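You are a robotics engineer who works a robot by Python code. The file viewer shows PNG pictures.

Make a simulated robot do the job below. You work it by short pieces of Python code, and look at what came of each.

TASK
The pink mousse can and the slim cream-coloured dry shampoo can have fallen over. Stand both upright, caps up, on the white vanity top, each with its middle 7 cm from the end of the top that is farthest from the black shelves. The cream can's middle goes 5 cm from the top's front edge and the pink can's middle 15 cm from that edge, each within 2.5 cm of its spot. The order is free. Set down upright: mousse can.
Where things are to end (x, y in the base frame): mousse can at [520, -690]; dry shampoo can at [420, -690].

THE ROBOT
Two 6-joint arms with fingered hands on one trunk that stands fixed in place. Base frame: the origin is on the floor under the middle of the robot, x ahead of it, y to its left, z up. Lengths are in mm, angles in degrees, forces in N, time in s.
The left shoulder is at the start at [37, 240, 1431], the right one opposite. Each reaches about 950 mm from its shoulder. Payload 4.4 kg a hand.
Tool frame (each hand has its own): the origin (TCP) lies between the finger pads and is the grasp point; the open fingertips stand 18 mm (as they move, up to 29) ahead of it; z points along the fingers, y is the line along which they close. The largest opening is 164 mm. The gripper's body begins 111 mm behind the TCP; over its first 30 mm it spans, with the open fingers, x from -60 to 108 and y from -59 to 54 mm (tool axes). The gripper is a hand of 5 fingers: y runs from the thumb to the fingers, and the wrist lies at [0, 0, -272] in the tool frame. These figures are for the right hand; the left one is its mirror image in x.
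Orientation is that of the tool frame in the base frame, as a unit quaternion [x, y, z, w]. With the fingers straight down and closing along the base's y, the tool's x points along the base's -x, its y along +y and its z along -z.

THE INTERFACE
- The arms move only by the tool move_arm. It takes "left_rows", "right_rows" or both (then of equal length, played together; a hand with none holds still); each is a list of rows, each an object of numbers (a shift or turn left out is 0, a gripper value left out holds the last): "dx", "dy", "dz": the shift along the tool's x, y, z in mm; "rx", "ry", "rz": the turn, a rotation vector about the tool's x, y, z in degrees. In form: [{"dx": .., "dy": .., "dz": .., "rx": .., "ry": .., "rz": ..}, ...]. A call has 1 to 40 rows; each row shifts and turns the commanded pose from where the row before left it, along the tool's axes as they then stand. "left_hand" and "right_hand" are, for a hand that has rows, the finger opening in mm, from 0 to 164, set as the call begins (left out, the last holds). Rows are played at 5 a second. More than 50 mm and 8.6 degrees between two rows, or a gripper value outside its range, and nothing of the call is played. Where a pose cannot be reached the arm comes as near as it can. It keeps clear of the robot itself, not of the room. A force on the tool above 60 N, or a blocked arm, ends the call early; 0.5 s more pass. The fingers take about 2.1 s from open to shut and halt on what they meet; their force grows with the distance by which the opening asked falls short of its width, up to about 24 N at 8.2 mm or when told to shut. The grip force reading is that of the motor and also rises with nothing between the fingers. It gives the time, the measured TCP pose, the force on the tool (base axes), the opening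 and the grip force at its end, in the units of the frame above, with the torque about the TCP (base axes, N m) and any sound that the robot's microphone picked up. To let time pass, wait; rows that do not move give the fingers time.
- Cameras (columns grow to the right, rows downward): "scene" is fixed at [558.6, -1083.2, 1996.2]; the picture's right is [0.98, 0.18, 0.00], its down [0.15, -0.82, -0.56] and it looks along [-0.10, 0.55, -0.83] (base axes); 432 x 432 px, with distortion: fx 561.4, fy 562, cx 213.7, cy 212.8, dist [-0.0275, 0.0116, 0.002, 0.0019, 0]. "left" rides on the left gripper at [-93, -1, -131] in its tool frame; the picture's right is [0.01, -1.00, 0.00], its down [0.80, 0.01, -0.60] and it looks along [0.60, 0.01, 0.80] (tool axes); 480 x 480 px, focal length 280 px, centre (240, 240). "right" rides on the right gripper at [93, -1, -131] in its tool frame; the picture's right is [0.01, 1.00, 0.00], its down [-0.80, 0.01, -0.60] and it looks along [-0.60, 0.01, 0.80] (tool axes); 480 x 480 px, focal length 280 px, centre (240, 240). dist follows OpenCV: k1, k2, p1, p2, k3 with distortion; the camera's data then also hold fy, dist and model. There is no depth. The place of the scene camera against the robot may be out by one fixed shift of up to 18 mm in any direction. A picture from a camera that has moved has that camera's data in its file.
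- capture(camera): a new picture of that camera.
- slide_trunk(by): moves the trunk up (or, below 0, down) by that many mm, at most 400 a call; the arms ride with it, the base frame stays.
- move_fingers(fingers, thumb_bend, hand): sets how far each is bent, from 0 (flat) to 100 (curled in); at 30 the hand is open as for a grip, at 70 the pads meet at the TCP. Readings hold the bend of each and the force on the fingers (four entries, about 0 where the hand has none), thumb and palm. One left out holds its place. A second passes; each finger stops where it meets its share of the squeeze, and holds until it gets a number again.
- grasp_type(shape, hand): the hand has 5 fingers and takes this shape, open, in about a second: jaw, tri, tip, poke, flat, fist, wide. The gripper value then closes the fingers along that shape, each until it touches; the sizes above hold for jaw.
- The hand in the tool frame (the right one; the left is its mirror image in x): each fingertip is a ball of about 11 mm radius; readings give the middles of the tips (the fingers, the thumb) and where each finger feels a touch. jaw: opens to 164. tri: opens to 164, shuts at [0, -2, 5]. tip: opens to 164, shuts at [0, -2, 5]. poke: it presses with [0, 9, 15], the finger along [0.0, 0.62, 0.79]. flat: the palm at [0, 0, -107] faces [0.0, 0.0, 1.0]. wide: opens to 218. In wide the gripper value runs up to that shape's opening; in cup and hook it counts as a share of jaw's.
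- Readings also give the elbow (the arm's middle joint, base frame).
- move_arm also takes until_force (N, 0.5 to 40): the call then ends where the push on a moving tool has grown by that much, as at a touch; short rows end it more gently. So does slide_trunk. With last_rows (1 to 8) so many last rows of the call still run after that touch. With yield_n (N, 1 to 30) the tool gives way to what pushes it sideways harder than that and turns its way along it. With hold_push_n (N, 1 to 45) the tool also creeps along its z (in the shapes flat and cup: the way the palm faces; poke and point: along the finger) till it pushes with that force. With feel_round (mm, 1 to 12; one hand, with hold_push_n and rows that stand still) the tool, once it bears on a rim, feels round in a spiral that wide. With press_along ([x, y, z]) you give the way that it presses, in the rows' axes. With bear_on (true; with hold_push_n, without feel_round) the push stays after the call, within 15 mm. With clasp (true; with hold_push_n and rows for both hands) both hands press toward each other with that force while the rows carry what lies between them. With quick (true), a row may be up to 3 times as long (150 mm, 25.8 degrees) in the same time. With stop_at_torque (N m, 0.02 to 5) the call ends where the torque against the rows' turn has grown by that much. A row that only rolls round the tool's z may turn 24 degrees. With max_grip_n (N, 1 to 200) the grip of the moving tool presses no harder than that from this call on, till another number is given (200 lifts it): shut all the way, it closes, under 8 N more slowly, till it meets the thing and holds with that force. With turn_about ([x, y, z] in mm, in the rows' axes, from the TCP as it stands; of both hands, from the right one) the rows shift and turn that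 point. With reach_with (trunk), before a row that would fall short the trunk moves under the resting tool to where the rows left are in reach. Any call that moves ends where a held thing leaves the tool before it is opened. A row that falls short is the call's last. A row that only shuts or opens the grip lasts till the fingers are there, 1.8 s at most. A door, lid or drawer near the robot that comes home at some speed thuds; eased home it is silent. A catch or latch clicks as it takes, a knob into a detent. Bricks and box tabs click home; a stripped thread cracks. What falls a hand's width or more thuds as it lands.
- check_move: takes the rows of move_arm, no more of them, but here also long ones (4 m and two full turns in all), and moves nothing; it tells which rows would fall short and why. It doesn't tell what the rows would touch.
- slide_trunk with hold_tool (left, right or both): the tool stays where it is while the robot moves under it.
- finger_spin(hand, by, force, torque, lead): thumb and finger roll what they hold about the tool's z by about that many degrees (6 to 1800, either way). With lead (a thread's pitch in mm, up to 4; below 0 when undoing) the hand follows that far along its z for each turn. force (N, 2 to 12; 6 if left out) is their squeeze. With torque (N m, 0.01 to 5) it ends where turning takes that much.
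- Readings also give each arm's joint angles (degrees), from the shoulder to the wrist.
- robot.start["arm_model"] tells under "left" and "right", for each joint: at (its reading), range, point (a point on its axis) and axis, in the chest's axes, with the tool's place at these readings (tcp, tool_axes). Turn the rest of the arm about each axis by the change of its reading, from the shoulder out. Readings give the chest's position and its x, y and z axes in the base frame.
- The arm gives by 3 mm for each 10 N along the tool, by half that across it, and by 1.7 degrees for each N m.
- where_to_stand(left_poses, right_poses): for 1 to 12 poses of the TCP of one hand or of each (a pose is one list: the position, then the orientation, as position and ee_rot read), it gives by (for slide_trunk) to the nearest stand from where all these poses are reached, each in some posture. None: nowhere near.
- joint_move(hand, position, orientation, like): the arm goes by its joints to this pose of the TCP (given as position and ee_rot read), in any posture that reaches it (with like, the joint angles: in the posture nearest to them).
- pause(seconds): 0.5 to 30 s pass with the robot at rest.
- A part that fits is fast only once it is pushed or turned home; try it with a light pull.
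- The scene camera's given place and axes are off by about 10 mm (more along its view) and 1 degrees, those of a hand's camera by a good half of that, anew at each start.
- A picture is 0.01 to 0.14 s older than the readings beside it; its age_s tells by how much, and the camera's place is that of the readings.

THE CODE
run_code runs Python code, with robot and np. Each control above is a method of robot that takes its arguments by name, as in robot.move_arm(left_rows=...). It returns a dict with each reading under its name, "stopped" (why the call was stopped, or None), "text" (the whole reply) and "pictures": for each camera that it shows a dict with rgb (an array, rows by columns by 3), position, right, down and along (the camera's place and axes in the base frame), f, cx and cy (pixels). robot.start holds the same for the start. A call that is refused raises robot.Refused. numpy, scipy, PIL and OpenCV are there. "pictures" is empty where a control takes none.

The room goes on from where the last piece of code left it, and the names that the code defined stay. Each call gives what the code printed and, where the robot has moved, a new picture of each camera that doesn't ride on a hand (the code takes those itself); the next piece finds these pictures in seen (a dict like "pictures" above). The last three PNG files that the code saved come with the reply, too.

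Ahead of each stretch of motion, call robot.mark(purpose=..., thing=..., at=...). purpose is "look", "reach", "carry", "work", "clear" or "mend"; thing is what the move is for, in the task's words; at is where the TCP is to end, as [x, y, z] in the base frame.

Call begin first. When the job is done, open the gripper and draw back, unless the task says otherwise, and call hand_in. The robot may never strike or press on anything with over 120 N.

Request:
begin()

```text
The code runs in /workdir/runs/start0.
t: 0.0
left_position: [652.5, 241.0, 1004.9]
left_ee_rot: [0.0, 1.0, 0.0, -0.001]
left_force: [-0.9, 0.1, -0.4]
left_torque: [0.0, 0.03, -0.01]
left_grip_width: 163.9
left_grasp_force: 0.0
left_shape: jaw
left_bend: [30.0, 30.0]
left_finger forces: [0.1, 0.0, 0.1, 0.1, 0.0, 0.1]
left_fingertips: [[-42.9, 92.2, 6.2], [-13.5, 93.0, 5.8], [13.8, 92.7, 5.4], [42.5, 93.4, 6.1], [0.1, -97.0, 2.9]]
left_joint angles: [49.6, 13.1, 0.0, 56.7, 15.0, -104.6, 97.2]
left_elbow: [325.4, 275.1, 1227.6]
right_position: [375.2, -563.2, 1153.6]
right_ee_rot: [0.001, 1.0, 0.001, -0.002]
right_force: [0.0, -0.4, 0.3]
right_torque: [0.0, -0.01, -0.02]
right_grip_width: 163.9
right_grasp_force: 0.0
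right_shape: jaw
right_bend: [30.0, 30.0]
right_finger forces: [0.0, 0.0, 0.1, 0.1, 0.0, 0.0]
right_fingertips: [[43.1, 92.8, 7.5], [14.4, 92.7, 7.4], [-13.7, 93.0, 7.3], [-43.4, 92.8, 6.8], [-0.1, -95.2, 4.0]]
right_joint angles: [-4.9, 96.7, 0.0, 102.8, -84.5, 83.8, 101.3]
right_elbow: [43.5, -594.3, 1463.3]
trunk travel left (down, up): [-675.0, 67.0]
chest position: [8.6, -2.5, 1421.0]
chest axes: [[1.0, 0.0, -0.0069], [0.0, 1.0, 0.0025], [0.0069, -0.0025, 1.0]]
at 0 s; pictures: scene
```

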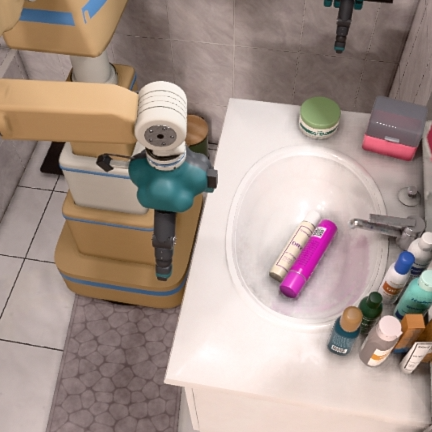

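```python
import numpy as np, cv2
from PIL import Image
st=robot.start
print(st.keys())
print(st['text'] if 'text' in st else '')
print(st['arm_model'])
pics={}
for c in ['scene','right','left']:
    r=robot.capture(camera=c)
    p=r['pictures'][c]; pics[c]=p
    print(c,{k:v for k,v in p.items() if k!='rgb'})
    im=Image.fromarray(p['rgb']); im=im.resize((im.width*2+ (432 if c=='scene' else 0),im.height*2+(432 if c=='scene' else 0)),Image.LANCZOS); im.save(f'{c}0.png')
```

```text
dict_keys(['stopped', 'text', 't', 'left_position', 'left_ee_rot', 'left_force', 'left_torque', 'left_grip_width', 'left_grasp_force', 'left_shape', 'left_bend', 'left_finger forces', 'left_fingertips', 'left_joint angles', 'left_elbow', 'right_position', 'right_ee_rot', 'right_force', 'right_torque', 'right_grip_width', 'right_grasp_force', 'right_shape', 'right_bend', 'right_finger forces', 'right_fingertips', 'right_joint angles', 'right_elbow', 'trunk travel left (down, up)', 'chest position', 'chest axes', 'pictures', 'arm_model'])
t: 0.0
left_position: [652.5, 241.0, 1004.9]
left_ee_rot: [0.0, 1.0, 0.0, -0.001]
left_force: [-0.9, 0.1, -0.4]
left_torque: [0.0, 0.03, -0.01]
left_grip_width: 163.9
left_grasp_force: 0.0
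left_shape: jaw
left_bend: [30.0, 30.0]
left_finger forces: [0.1, 0.0, 0.1, 0.1, 0.0, 0.1]
left_fingertips: [[-42.9, 92.2, 6.2], [-13.5, 93.0, 5.8], [13.8, 92.7, 5.4], [42.5, 93.4, 6.1], [0.1, -97.0, 2.9]]
left_joint angles: [49.6, 13.1, 0.0, 56.7, 15.0, -104.6, 97.2]
left_elbow: [325.4, 275.1, 1227.6]
right_position: [375.2, -563.2, 1153.6]
right_ee_rot: [0.001, 1.0, 0.001, -0.002]
right_force: [0.0, -0.4, 0.3]
right_torque: [0.0, -0.01, -0.02]
right_grip_width: 163.9
right_grasp_force: 0.0
right_shape: jaw
right_bend: [30.0, 30.0]
right_finger forces: [0.0, 0.0, 0.1, 0.1, 0.0, 0.0]
right_fingertips: [[43.1, 92.8, 7.5], [14.4, 92.7, 7.4], [-13.7, 93.0, 7.3], [-43.4, 92.8, 6.8], [-0.1, -95.2, 4.0]]
right_joint angles: [-4.9, 96.7, 0.0, 102.8, -84.5, 83.8, 101.3]
right_elbow: [43.5, -594.3, 1463.3]
trunk travel left (down, up): [-675.0, 67.0]
chest position: [8.6, -2.5, 1421.0]
chest axes: [[1.0, 0.0, -0.0069], [0.0, 1.0, 0.0025], [0.0069, -0.0025, 1.0]]
{'left': {'at': [49.56, 13.07, 0.0, 56.74, 15.05, -104.58, 97.19], 'range': [[-66.0, 170.0], [-23.0, 147.0], [0.0, 0.0], [2.0, 144.0], [-164.0, 164.0], [-115.0, 115.0], [-172.0, 172.0]], 'point': [[11.6, 174.0, 0.7], [27.8, 243.8, 7.8], [108.7, 256.6, -59.6], [317.4, 279.7, -194.2], [426.1, 274.1, -195.5], [638.6, 247.4, -137.1], [639.2, 247.2, -192.0]], 'axis': [[0.0017, -0.9561, -0.2931], [0.6443, -0.2231, 0.7315], [0.0, 0.0, 0.0], [-0.0532, -0.9673, -0.2482], [-0.9572, 0.1202, -0.2633], [-0.1252, -0.9921, 0.0024], [-0.0116, 0.0038, 0.9999]], 'slides': [False, False, False, False, False, False, False], 'tcp': [641.7, 246.3, -409.0], 'tool_axes': [[-0.9999, 0.0001, -0.0116], [0.0001, 1.0, -0.0038], [0.0116, -0.0038, -0.9999]]}, 'right': {'at': [-4.9, 96.69, 0.0, 102.81, -84.54, 83.76, 101.35], 'range': [[-66.0, 170.0], [-23.0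, 147.0], [0.0, 0.0], [2.0, 144.0], [-164.0, 164.0], [-115.0, 115.0], [-172.0, 172.0]], 'point': [[11.6, -166.8, 1.6], [9.8, -238.8, 1.8], [8.1, -344.1, 14.5], [34.8, -590.6, 41.7], [143.0, -600.2, 34.3], [359.5, -556.9, 12.1], [360.1, -557.0, -42.9]], 'axis': [[-0.0018, -0.9546, 0.2979], [-0.9968, 0.0254, 0.0756], [0.0, 0.0, 0.0], [0.0781, 0.1179, 0.9899], [0.9756, 0.1953, -0.1002], [-0.1968, 0.9804, -0.0051], [0.0094, -0.0033, -1.0]], 'slides': [False, False, False, False, False, False, False], 'tcp': [362.1, -557.8, -259.9], 'tool_axes': [[-1.0, 0.0, -0.0094], [0.0, 1.0, -0.0033], [0.0094, -0.0033, -1.0]]}}
scene {'position': array([  558.6, -1083.2,  1996.2]), 'right': array([0.984 , 0.1779, 0.    ]), 'down': array([ 0.1475, -0.8159, -0.5591]), 'along': array([-0.0995,  0.5502, -0.8291]), 'f': 561.4, 'cx': 213.7, 'cy': 212.8, 'fy': 562.0, 'dist': array([-0.0275,  0.0116,  0.002 ,  0.0019,  0.    ]), 'model': 'radial', 'age_s': 0.025}
right {'position': array([ 283.3, -565. , 1284.6]), 'right': array([-0.0111,  0.9999,  0.0019]), 'down': array([0.8012, 0.0079, 0.5984]), 'along': array([ 0.5983,  0.0082, -0.8012]), 'f': 279.8, 'cx': 240.0, 'cy': 240.0, 'age_s': 0.041}
left {'position': array([ 747.1,  239.5, 1135.4]), 'right': array([-0.0131, -0.9999, -0.0016]), 'down': array([-0.8002,  0.0095,  0.5996]), 'along': array([-0.5995,  0.0092, -0.8003]), 'f': 279.8, 'cx': 240.0, 'cy': 240.0, 'age_s': 0.021}
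at 0 s; pictures: scene0.png, right0.png, left0.png
```

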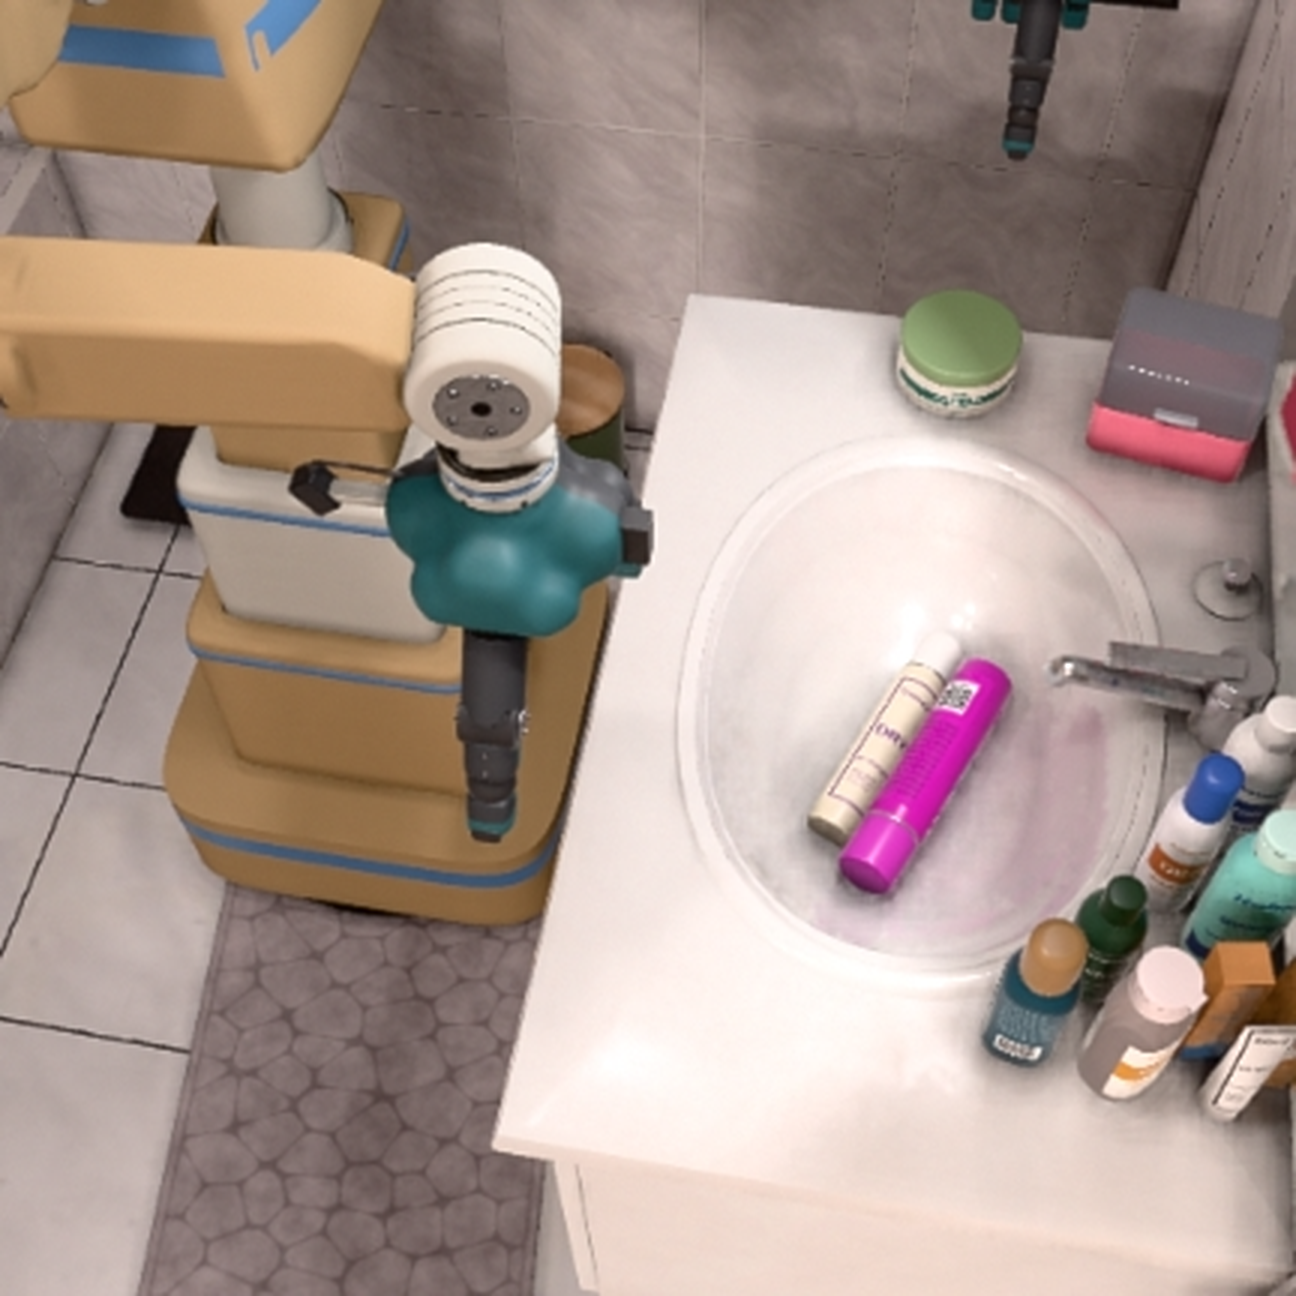

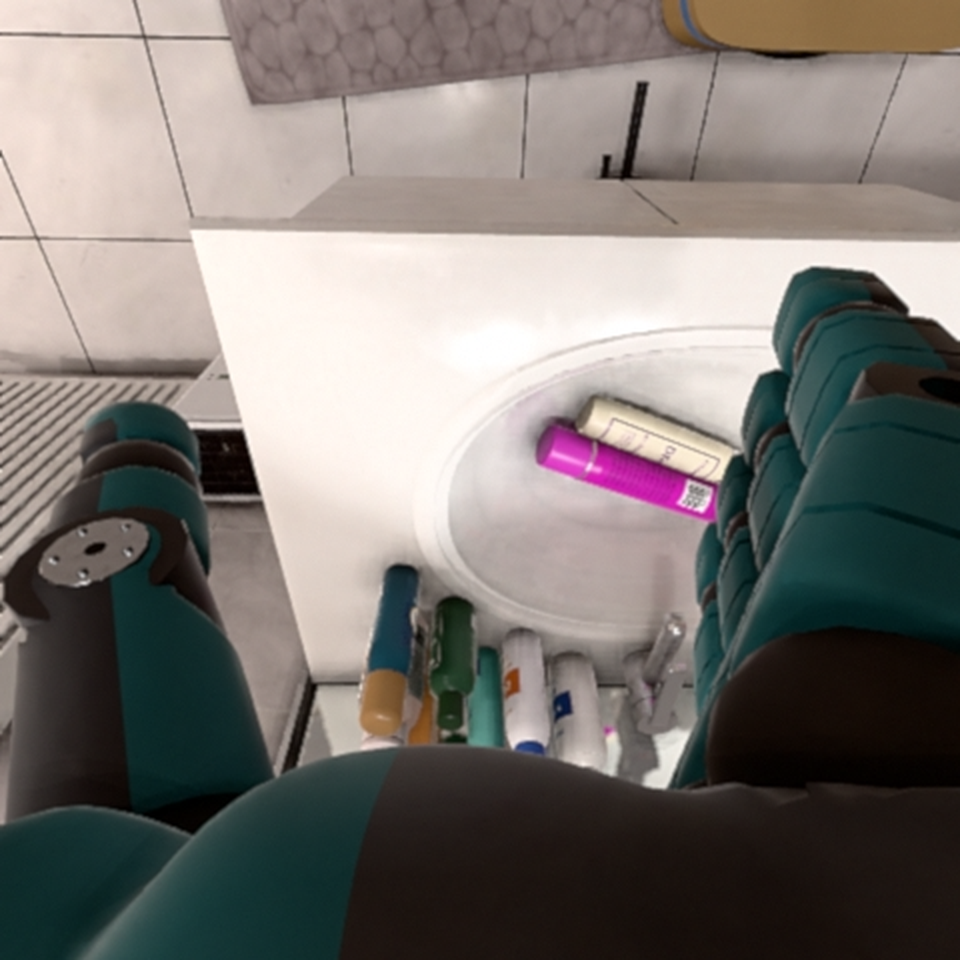

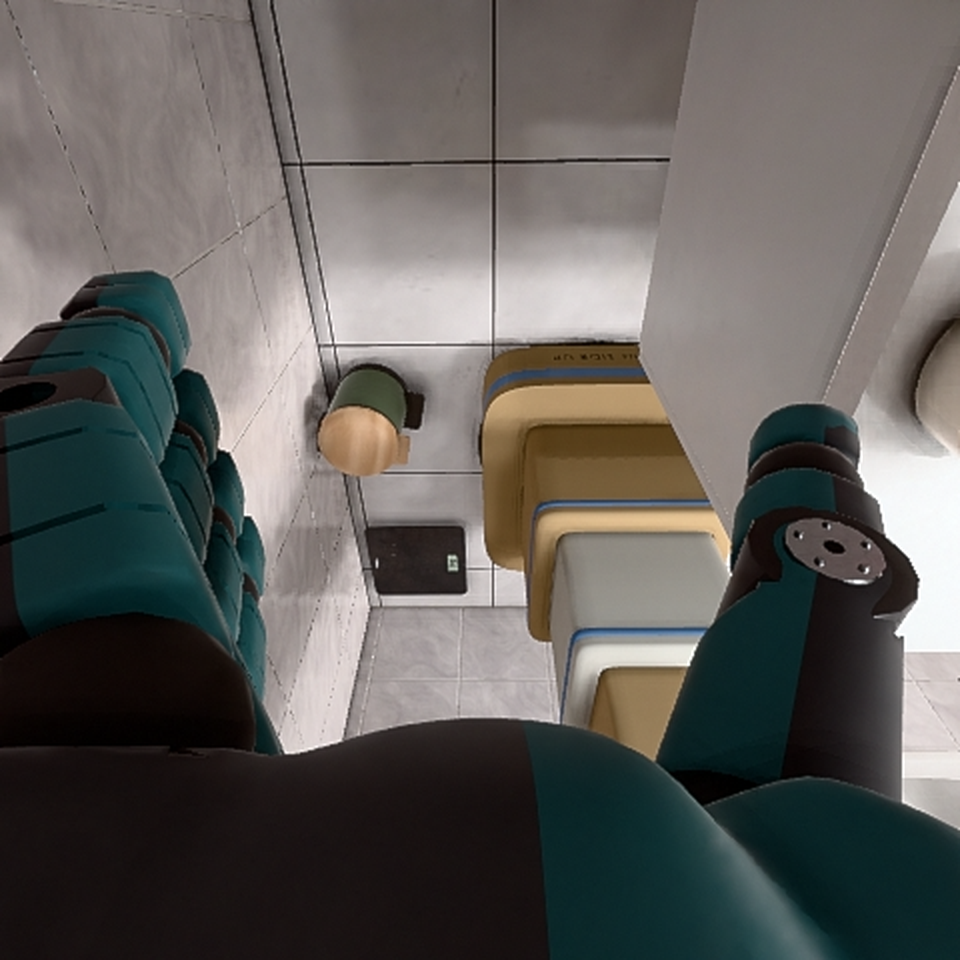

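```python
from scipy.spatial.transform import Rotation as Rot
def ray(p,u,v):
    fy=p.get('fy',p['f'])
    if 'dist' in p and p['dist'] is not None:
        K=np.array([[p['f'],0,p['cx']],[0,fy,p['cy']],[0,0,1]])
        xy=cv2.undistortPoints(np.array([[[u,v]]],float),K,np.array(p['dist'],float))[0,0]
    else: xy=[(u-p['cx'])/p['f'],(v-p['cy'])/fy]
    d=np.array(p['right'])*xy[0]+np.array(p['down'])*xy[1]+np.array(p['along'])
    return np.array(p['position'],float),d/np.linalg.norm(d)
def proj(p,X):
    X=np.atleast_2d(X)-p['position']
    c=np.stack([X@p['right'],X@p['down'],X@p['along']],1)
    x=c[:,0]/c[:,2]; y=c[:,1]/c[:,2]
    if 'dist' in p and p['dist'] is not None:
        k1,k2,p1,p2,k3=p['dist']; r2=x*x+y*y; k=1+k1*r2+k2*r2**2+k3*r2**3
        x,y=x*k+2*p1*x*y+p2*(r2+2*x*x), y*k+p1*(r2+2*y*y)+2*p2*x*y
    return np.stack([x*p['f']+p['cx'],y*p.get('fy',p['f'])+p['cy']],1)
def tri(*obs):
    A=np.zeros((3,3));b=np.zeros(3);rs=[]
    for p,u,v in obs:
        o,d=ray(p,u,v);M=np.eye(3)-np.outer(d,d);A+=M;b+=M@o;rs.append((o,M))
    X=np.linalg.solve(A,b)
    return X.round(1),[round(float(np.linalg.norm(M@(X-o))),1) for o,M in rs]
def onz(p,u,v,z):
    o,d=ray(p,u,v);return (o+d*(z-o[2])/d[2]).round(1)
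def crop(p,x0,y0,x1,y1,k,name,pts=None,grid=10):
    from PIL import ImageDraw
    im=Image.fromarray(p['rgb']).crop((x0,y0,x1,y1)).resize(((x1-x0)*k,(y1-y0)*k),Image.BICUBIC)
    d=ImageDraw.Draw(im)
    if grid:
        for x in range(-(-x0//grid)*grid,x1,grid):
            d.line([((x-x0)*k,0),((x-x0)*k,8)],fill=(0,0,255)); d.text(((x-x0)*k+2,8),str(x),fill=(0,0,255))
        for y in range(-(-y0//grid)*grid,y1,grid):
            d.line([(0,(y-y0)*k),(8,(y-y0)*k)],fill=(0,0,255)); d.text((10,(y-y0)*k-4),str(y),fill=(0,0,255))
    if pts is not None:
        for u,v in pts:
            x=(u-x0)*k;y=(v-y0)*k
            d.ellipse([x-1.5,y-1.5,x+1.5,y+1.5],fill=(0,200,0))
    im.save(name)
S=pics['scene'];R0=pics['right'];L0=pics['left']
print('corner',tri((S,165,379),(R0,96,114.5)))
print('pink cap end',tri((S,868/3,868/3),(R0,545/2,444/2)))
print('pink ring',tri((S,893/3,828/3),(R0,591/2,458/2)))
print('qr',tri((S,957/3,697/3),(R0,696/2,495/2)))
print('cream bottom',tri((S,830/3,825/3),(R0,588/2,415/2)))
print('tap tip',tri((S,1062/3,668/3),(R0,676/2,622/2)))
print('teal cap',tri((S,1058/3,945/3),(R0,381/2,718/2)))
crop(S,250,195,360,310,9,'a.png')
crop(R0,255,180,385,280,8,'b.png')
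```

```text
corner (array([ 388.1, -756.7,  871.6]), [11.6, 11.6])
pink cap end (array([ 621.9, -477.6,  781.9]), [15.9, 15.9])
pink ring (array([ 642.6, -427.1,  770.3]), [10.1, 10.1])
qr (array([ 685.2, -300.1,  780.7]), [10.5, 10.5])
cream bottom (array([ 590.2, -435.1,  769. ]), [12.7, 12.7])
tap tip (array([ 748.8, -346.6,  913.1]), [10.6, 10.6])
teal cap (array([ 729.8, -633.5, 1033. ]), [11.6, 11.6])
at 0 s; pictures: a.png, b.png
```

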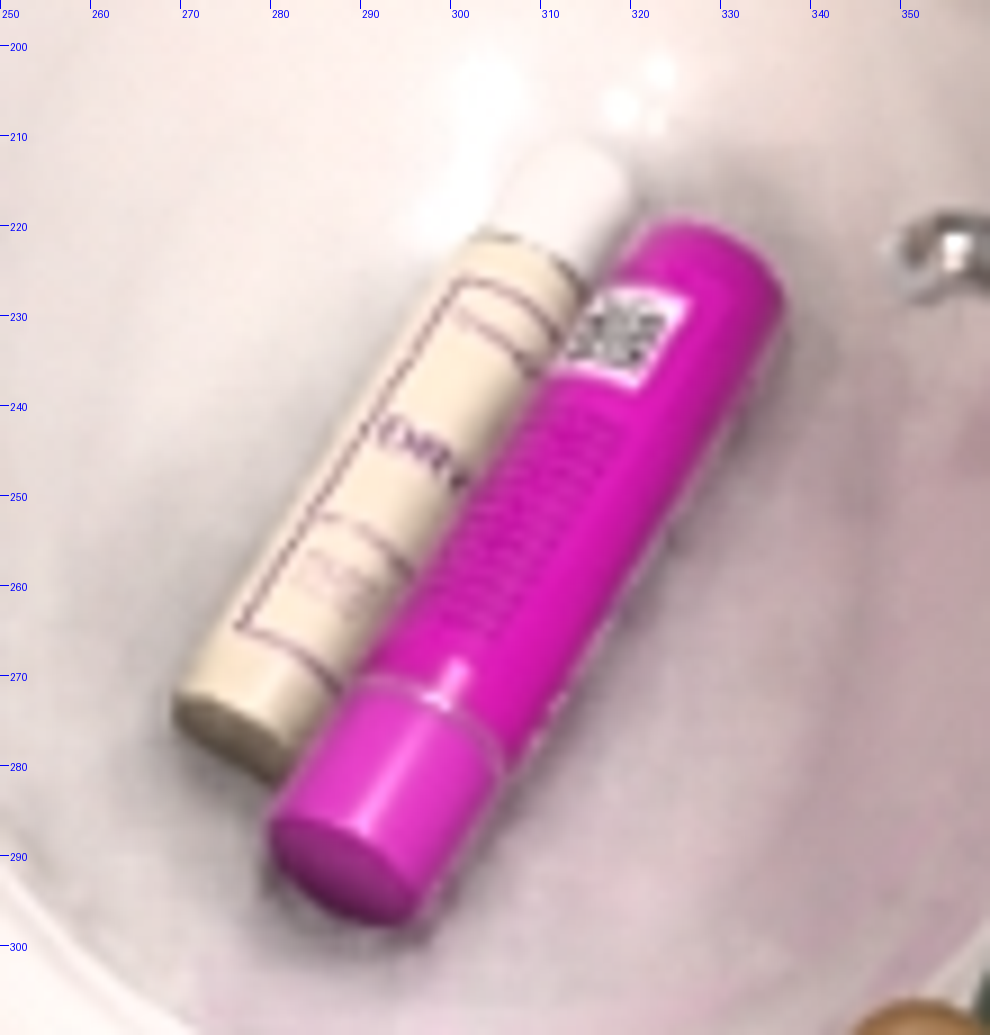

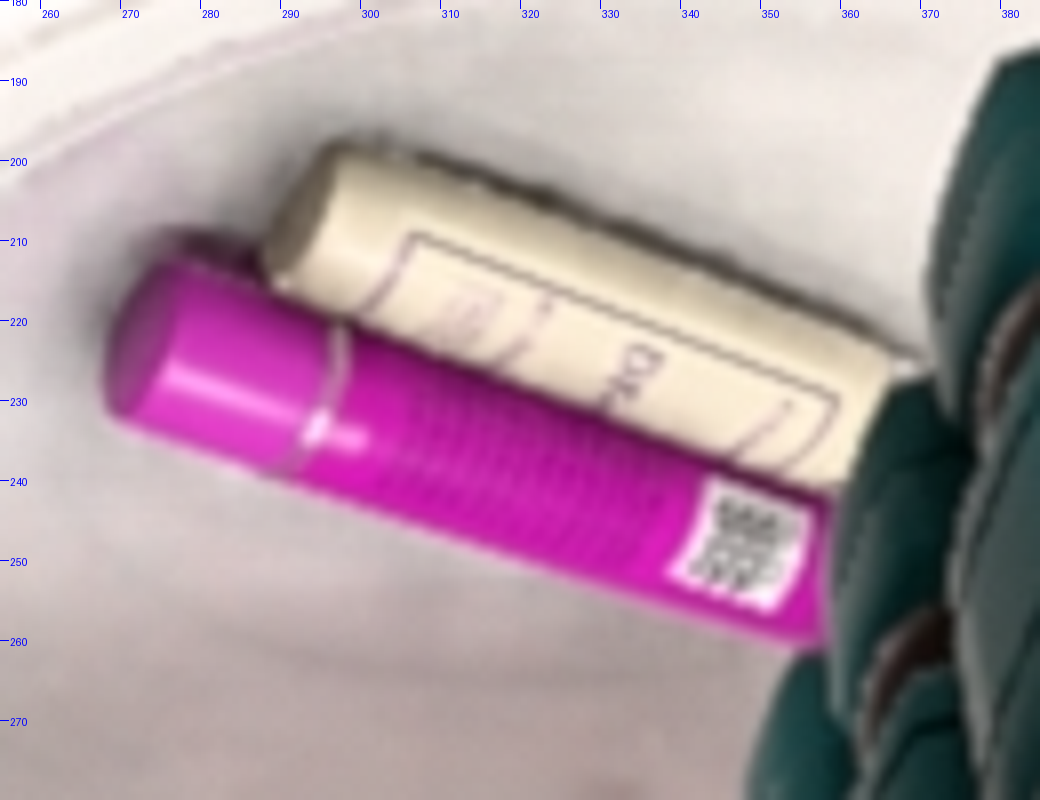

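```python
def tool2base(r,hand,v):
    return np.array(r[hand+'_position'])+Rot.from_quat(r[hand+'_ee_rot']).apply(v)
tr=tool2base(st,'right',[0,-95.5,3.5]); tl=tool2base(st,'left',[0,-96.5,3])
print(tr,tl,proj(S,[tr,tl]))
for h in (830,850,870,890):
    print(h,onz(R0,96,114.5,h),onz(R0,470,119.5,h),onz(R0,156,341,h),'|',onz(S,165,379,h),onz(S,230,98.5,h),onz(S,430,415,h))
crop(S,140,240,260,400,7,'a.png',proj(S,[tr]))
crop(S,215,20,375,140,7,'b.png',proj(S,[tl]))
crop(R0,80,80,240,200,7,'c.png')
```

```text
[ 374.99462623 -658.69260404 1149.90941814] [ 652.49400001  144.5        1001.900006  ] [[151.85437782 271.56731152]
 [330.46712453  50.68774304]]
830 [ 387.2 -781.5  830. ] [ 388.3 -209.6  830. ] [ 974.7 -789.4  830. ] | [ 392.7 -739.4  830. ] [393.9  93.7 830. ] [ 936.2 -715.8  830. ]
850 [ 382.6 -772.   850. ] [ 383.6 -225.2  850. ] [ 944.2 -779.5  850. ] | [ 395.5 -745.3  850. ] [396.7  73.5 850. ] [ 929.8 -722.1  850. ]
870 [ 378.  -762.5  870. ] [ 379.  -240.8  870. ] [ 913.8 -769.6  870. ] | [ 398.4 -751.2  870. ] [399.5  53.3 870. ] [ 923.3 -728.4  870. ]
890 [ 373.5 -753.   890. ] [ 374.4 -256.5  890. ] [ 883.4 -759.8  890. ] | [ 401.2 -757.1  890. ] [402.3  33.1 890. ] [ 916.8 -734.7  890. ]
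at 0 s; pictures: a.png, b.png, c.png
```

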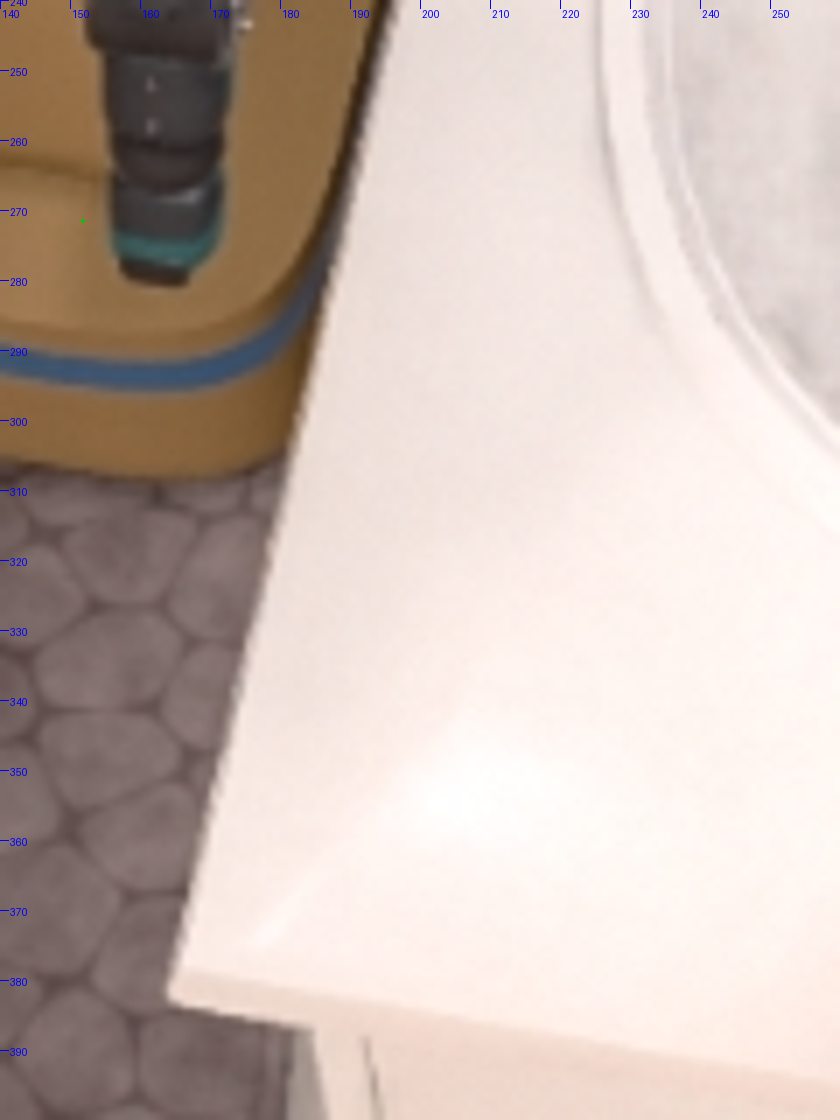

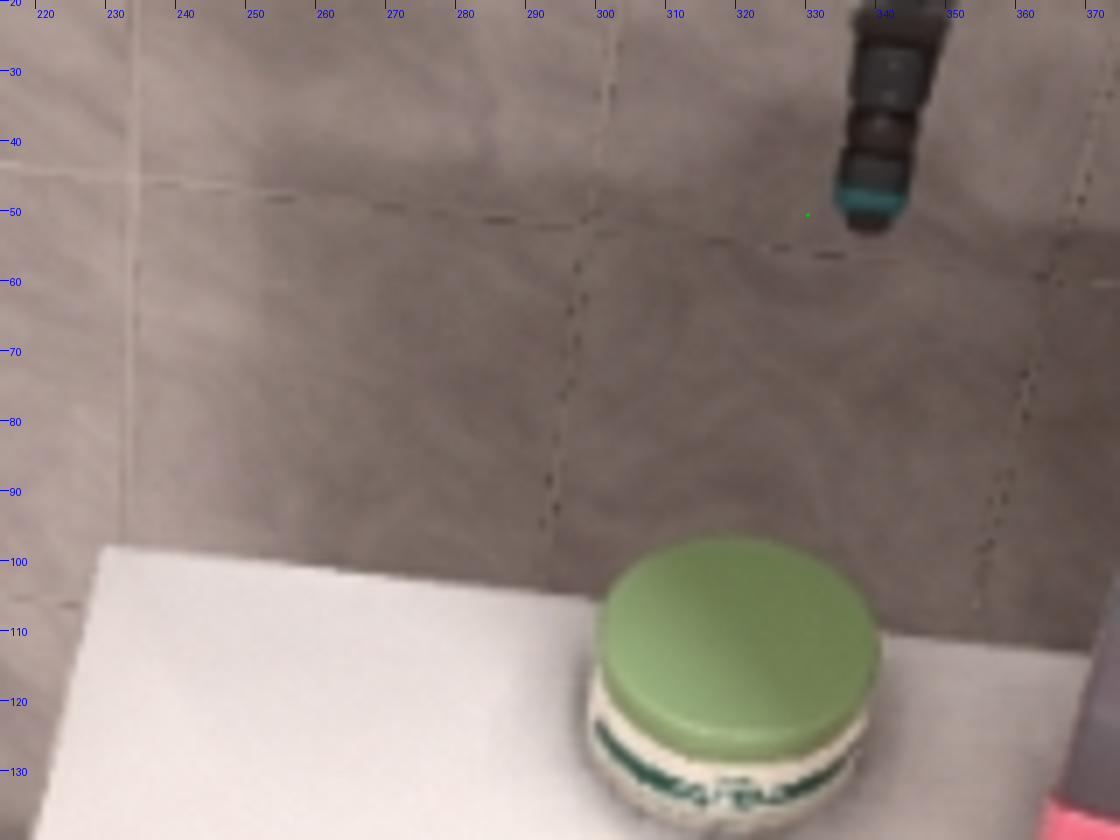

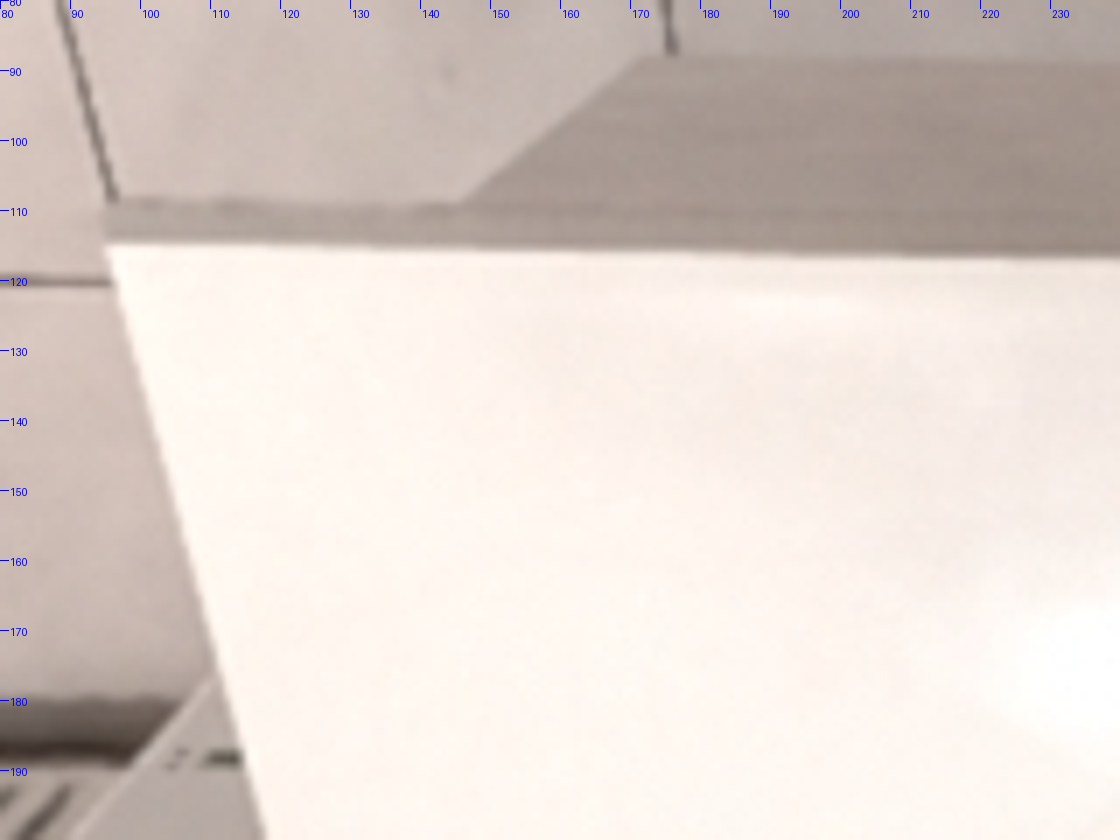

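```python
from scipy.optimize import least_squares
def corr(p,d):
    # d: shift (cam axes, mm), rotation (cam axes, deg)
    A=np.stack([p['right'],p['down'],p['along']],1).astype(float)
    U,_,Vt=np.linalg.svd(A);A=U@Vt
    B=A@Rot.from_rotvec(np.radians(d[3:6])).as_matrix()
    q=dict(p);q['position']=np.array(p['position'])+A@d[:3];q['right'],q['down'],q['along']=B.T
    return q
pairs=[((326.5,228.0),(351.7,256.3)),((320.7,238.0),(338.2,251.5)),((276.3,264.5),(306.5,209.2)),((301.2,226.2),(359.7,229.8)),((288.3,291.7),(272.3,222.5)),((293.3,242.0),(335.5,223.5))]
def linedist(p,uv,A,B):
    o,d=ray(p,*uv); n=np.cross(A-o,B-o); n/=np.linalg.norm(n); return p['f']*(n@d)
def pairres(p,a,q,b):
    o1,d1=ray(p,*a);o2,d2=ray(q,*b);n=np.cross(d1,d2);n/=np.linalg.norm(n);return (o1-o2)@n
def res(x):
    s=corr(S,x[:6]);r=corr(R0,x[6:12]);h,yf,xe,ye=x[12:16]
    o=list(x[:3]/12)+list(x[3:6]/0.7)+list(x[6:9]/3.5)+list(x[9:12]/0.45)+[(xe-370)/3,(ye+760)/3]
    o+=list((proj(s,tr)[0]-(162.3,273.8))/1.0)+list((proj(s,tl)[0]-(339.3,49.3))/1.0)
    C=np.array([xe,ye,h]);F=np.array([xe,yf,h]);ex=np.array([500,0,0.])
    o+=list((proj(s,C)[0]-(165,378.3))/.5)+list((proj(s,F)[0]-(229.6,98))/.5)
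    o+=[linedist(s,(370.5,113.2),F,F+ex)/.5,linedist(s,(260,394.5),C,C+ex)/.7]
    o+=list((proj(r,C)[0]-(95,114.7))/.5)
    o+=[linedist(r,(240,117),C,F)/.5,linedist(r,(470,119.7),C,F)/.7,linedist(r,(118,200),C,C+ex)/.5,linedist(r,(156,341),C,C+ex)/.7]
    o+=[pairres(s,a,r,b)/1.5 for a,b in pairs]
    return np.array(o)
x0=np.r_[np.zeros(12),870,50,370,-760]
sol=least_squares(res,x0);print(sol.x.round(2));print(sol.fun.round(1))
cov=np.linalg.inv(sol.jac.T@sol.jac);print(np.sqrt(np.diag(cov)).round(2))
dS=sol.x[:6];dR=sol.x[6:12];Sc=corr(S,dS);Rc=corr(R0,dR)
for a,b in pairs: print(tri((Sc,*a),(Rc,*b)))
print('tap',tri((Sc,354,222.7),(Rc,338,311)))
print('teal cap',tri((Sc,1058/3,945/3),(Rc,381/2,718/2)))
```

```text
[ 4.5600e+00 -3.8500e+00 -3.7400e+00 -1.5000e-01 -1.2700e+00  8.3000e-01
  2.7500e+00  2.5000e-01 -5.9800e+00  2.1000e-01  6.4000e-01  9.0000e-02
  8.7589e+02  4.5320e+01  3.7360e+02 -7.5550e+02]
[ 0.4 -0.3 -0.3 -0.2 -1.8  1.2  0.8  0.1 -1.7  0.5  1.4  0.2  1.2  1.5
  0.5 -0.9 -0.1 -0.8  0.4 -0.1 -0.1 -0.5 -0.5 -0.4 -0.6 -0.2  0.4 -0.5
  0.1  0.7  0.5 -0.7 -0.   1.5 -0.7 -1.9]
[5.41 6.15 6.83 0.29 0.25 0.17 2.97 2.93 2.38 0.3  0.25 0.18 5.75 6.36
 1.71 2.03]
(array([ 675.1, -302.1,  814.2]), [0.4, 0.4])
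(array([ 662.9, -333.9,  813.2]), [0.5, 0.5])
(array([ 564.2, -417.4,  799.9]), [0.0, 0.0])
(array([ 613.5, -296.4,  799.2]), [1.1, 1.1])
(array([ 600.3, -482.7,  794.9]), [0.5, 0.5])
(array([ 597.9, -350.1,  801.3]), [1.4, 1.4])
tap (array([ 724.3, -353.6,  927.1]), [1.0, 1.0])
teal cap (array([ 713. , -631.7, 1036.6]), [2.2, 2.2])
at 0 s; pictures: none, as the robot has not moved
```

```python
def sil(p,uv,A,B,r):
    o,d=ray(p,*uv);a=(B-A)/np.linalg.norm(B-A);n=np.cross(d,a);n/=np.linalg.norm(n);return abs((o-A)@n)-r
def rimd(p,uv,C,a,r):
    # pixel distance (converted to mm) from the projected circle
    e1=np.cross(a,[0,0,1.]) if abs(a[2])<.9 else np.cross(a,[1.,0,0]);e1/=np.linalg.norm(e1);e2=np.cross(a,e1)
    t=np.linspace(0,2*np.pi,720)[:,None];P=proj(p,C+r*(np.cos(t)*e1+np.sin(t)*e2))
    return np.min(np.linalg.norm(P-np.array(uv),axis=1))*np.linalg.norm(C-p['position'])/p['f']
def circ(C,a,r,n=48):
    a=a/np.linalg.norm(a)
    e1=np.cross(a,[0,0,1.]) if abs(a[2])<.9 else np.cross(a,[1.,0,0]);e1/=np.linalg.norm(e1);e2=np.cross(a,e1)
    t=np.linspace(0,2*np.pi,n)[:,None];return C+r*(np.cos(t)*e1+np.sin(t)*e2)
def s9(x,y):return (250+x/9,195+y/9)
def r8(x,y):return (255+x/8,180+y/8)
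def fitcan(A,B,r,sils,rimA,rimB):
    def f(x):
        A,B,r=x[:3],x[3:6],x[6];a=(B-A)/np.linalg.norm(B-A)
        return [sil(p,uv,A,B,r) for p,uv in sils]+[rimd(p,uv,A,a,r) for p,uv in rimA]+[rimd(p,uv,B,a,r) for p,uv in rimB]
    s=least_squares(f,np.r_[A,B,r],diff_step=1e-4);return s.x,s.fun
xp,fp=fitcan([600,-483,795],[675,-270,790],24,
 [(Sc,s9(*q)) for q in [(775,335),(640,550),(510,760),(615,265),(445,530),(310,750)]]+[(Rc,r8(*q)) for q in [(140,425),(500,552),(800,645),(220,268),(500,375),(800,485)]],
 [(Sc,s9(*q)) for q in [(272,850),(330,905),(395,925),(350,828)]]+[(Rc,r8(*q)) for q in [(103,370),(130,292),(165,350)]],
 [(Sc,s9(*q)) for q in [(680,219),(740,240),(782,290)]])
print('pink',xp.round(1),np.round(fp,1),np.linalg.norm(xp[3:6]-xp[:3]))
xc,fc=fitcan([565,-440,785],[620,-290,785],22,
 [(Sc,s9(*q)) for q in [(180,690),(330,455),(455,260)]]+[(Rc,r8(*q)) for q in [(400,152),(650,243),(850,322),(330,305)]],
 [(Sc,s9(*q)) for q in [(172,715),(215,757),(265,782),(250,712)]]+[(Rc,r8(*q)) for q in [(262,250),(290,180),(325,205)]],
 [(Sc,s9(*q)) for q in [(495,231),(545,248),(585,285)]])
print('cream',xc.round(1),np.round(fc,1),np.linalg.norm(xc[3:6]-xc[:3]))
def canpts(x):
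    A,B,r=x[:3],x[3:6],x[6];return np.vstack([circ(A,B-A,r),circ(B,B-A,r)])
crop(Sc,250,195,360,310,9,'a.png',proj(Sc,np.vstack([canpts(xp),canpts(xc)])))
crop(Rc,255,180,385,280,8,'b.png',proj(Rc,np.vstack([canpts(xp),canpts(xc)])))
for q in [(680,720),(900,432),(1165,700),(920,992)]: print('rim outer',onz(Sc,q[0]/3,q[1]/3,878))
for q in [(705,720),(900,462),(920,960)]: print('rim inner',onz(Sc,q[0]/3,q[1]/3,878))
print('teal base',onz(Sc,1015/3,1040/3,876))
```

```text
pink [ 599.1 -481.9  794.5  682.6 -277.9  788.8   22.9] [ 1.3  0.4  0.   0.9  1.1 -0.  -0.5  0.8 -1.6  0.7 -0.6 -0.8  1.2  0.8
  0.4  0.4  0.4  0.3  1.7  0.3  0.2  0.1] 220.522882837966
cream [ 570.2 -439.6  774.9  632.  -280.2  776.8   21.2] [ 0.9 -0.3 -1.4  0.2  1.4  0.9  1.2  0.5  1.9  2.3  0.5  1.   1.   3.
  0.2  0.   0.1] 170.9478485349327
rim outer [ 442.8 -415.1  878. ]
rim outer [583.4 -95.6 878. ]
rim outer [ 811.7 -335.8  878. ]
rim outer [ 645.5 -606.8  878. ]
rim inner [ 461.9 -412.   878. ]
rim inner [ 586.6 -129.4  878. ]
rim inner [ 643.4 -582.9  878. ]
teal base [ 713.1 -630.   876. ]
at 0 s; pictures: a.png, b.png
```

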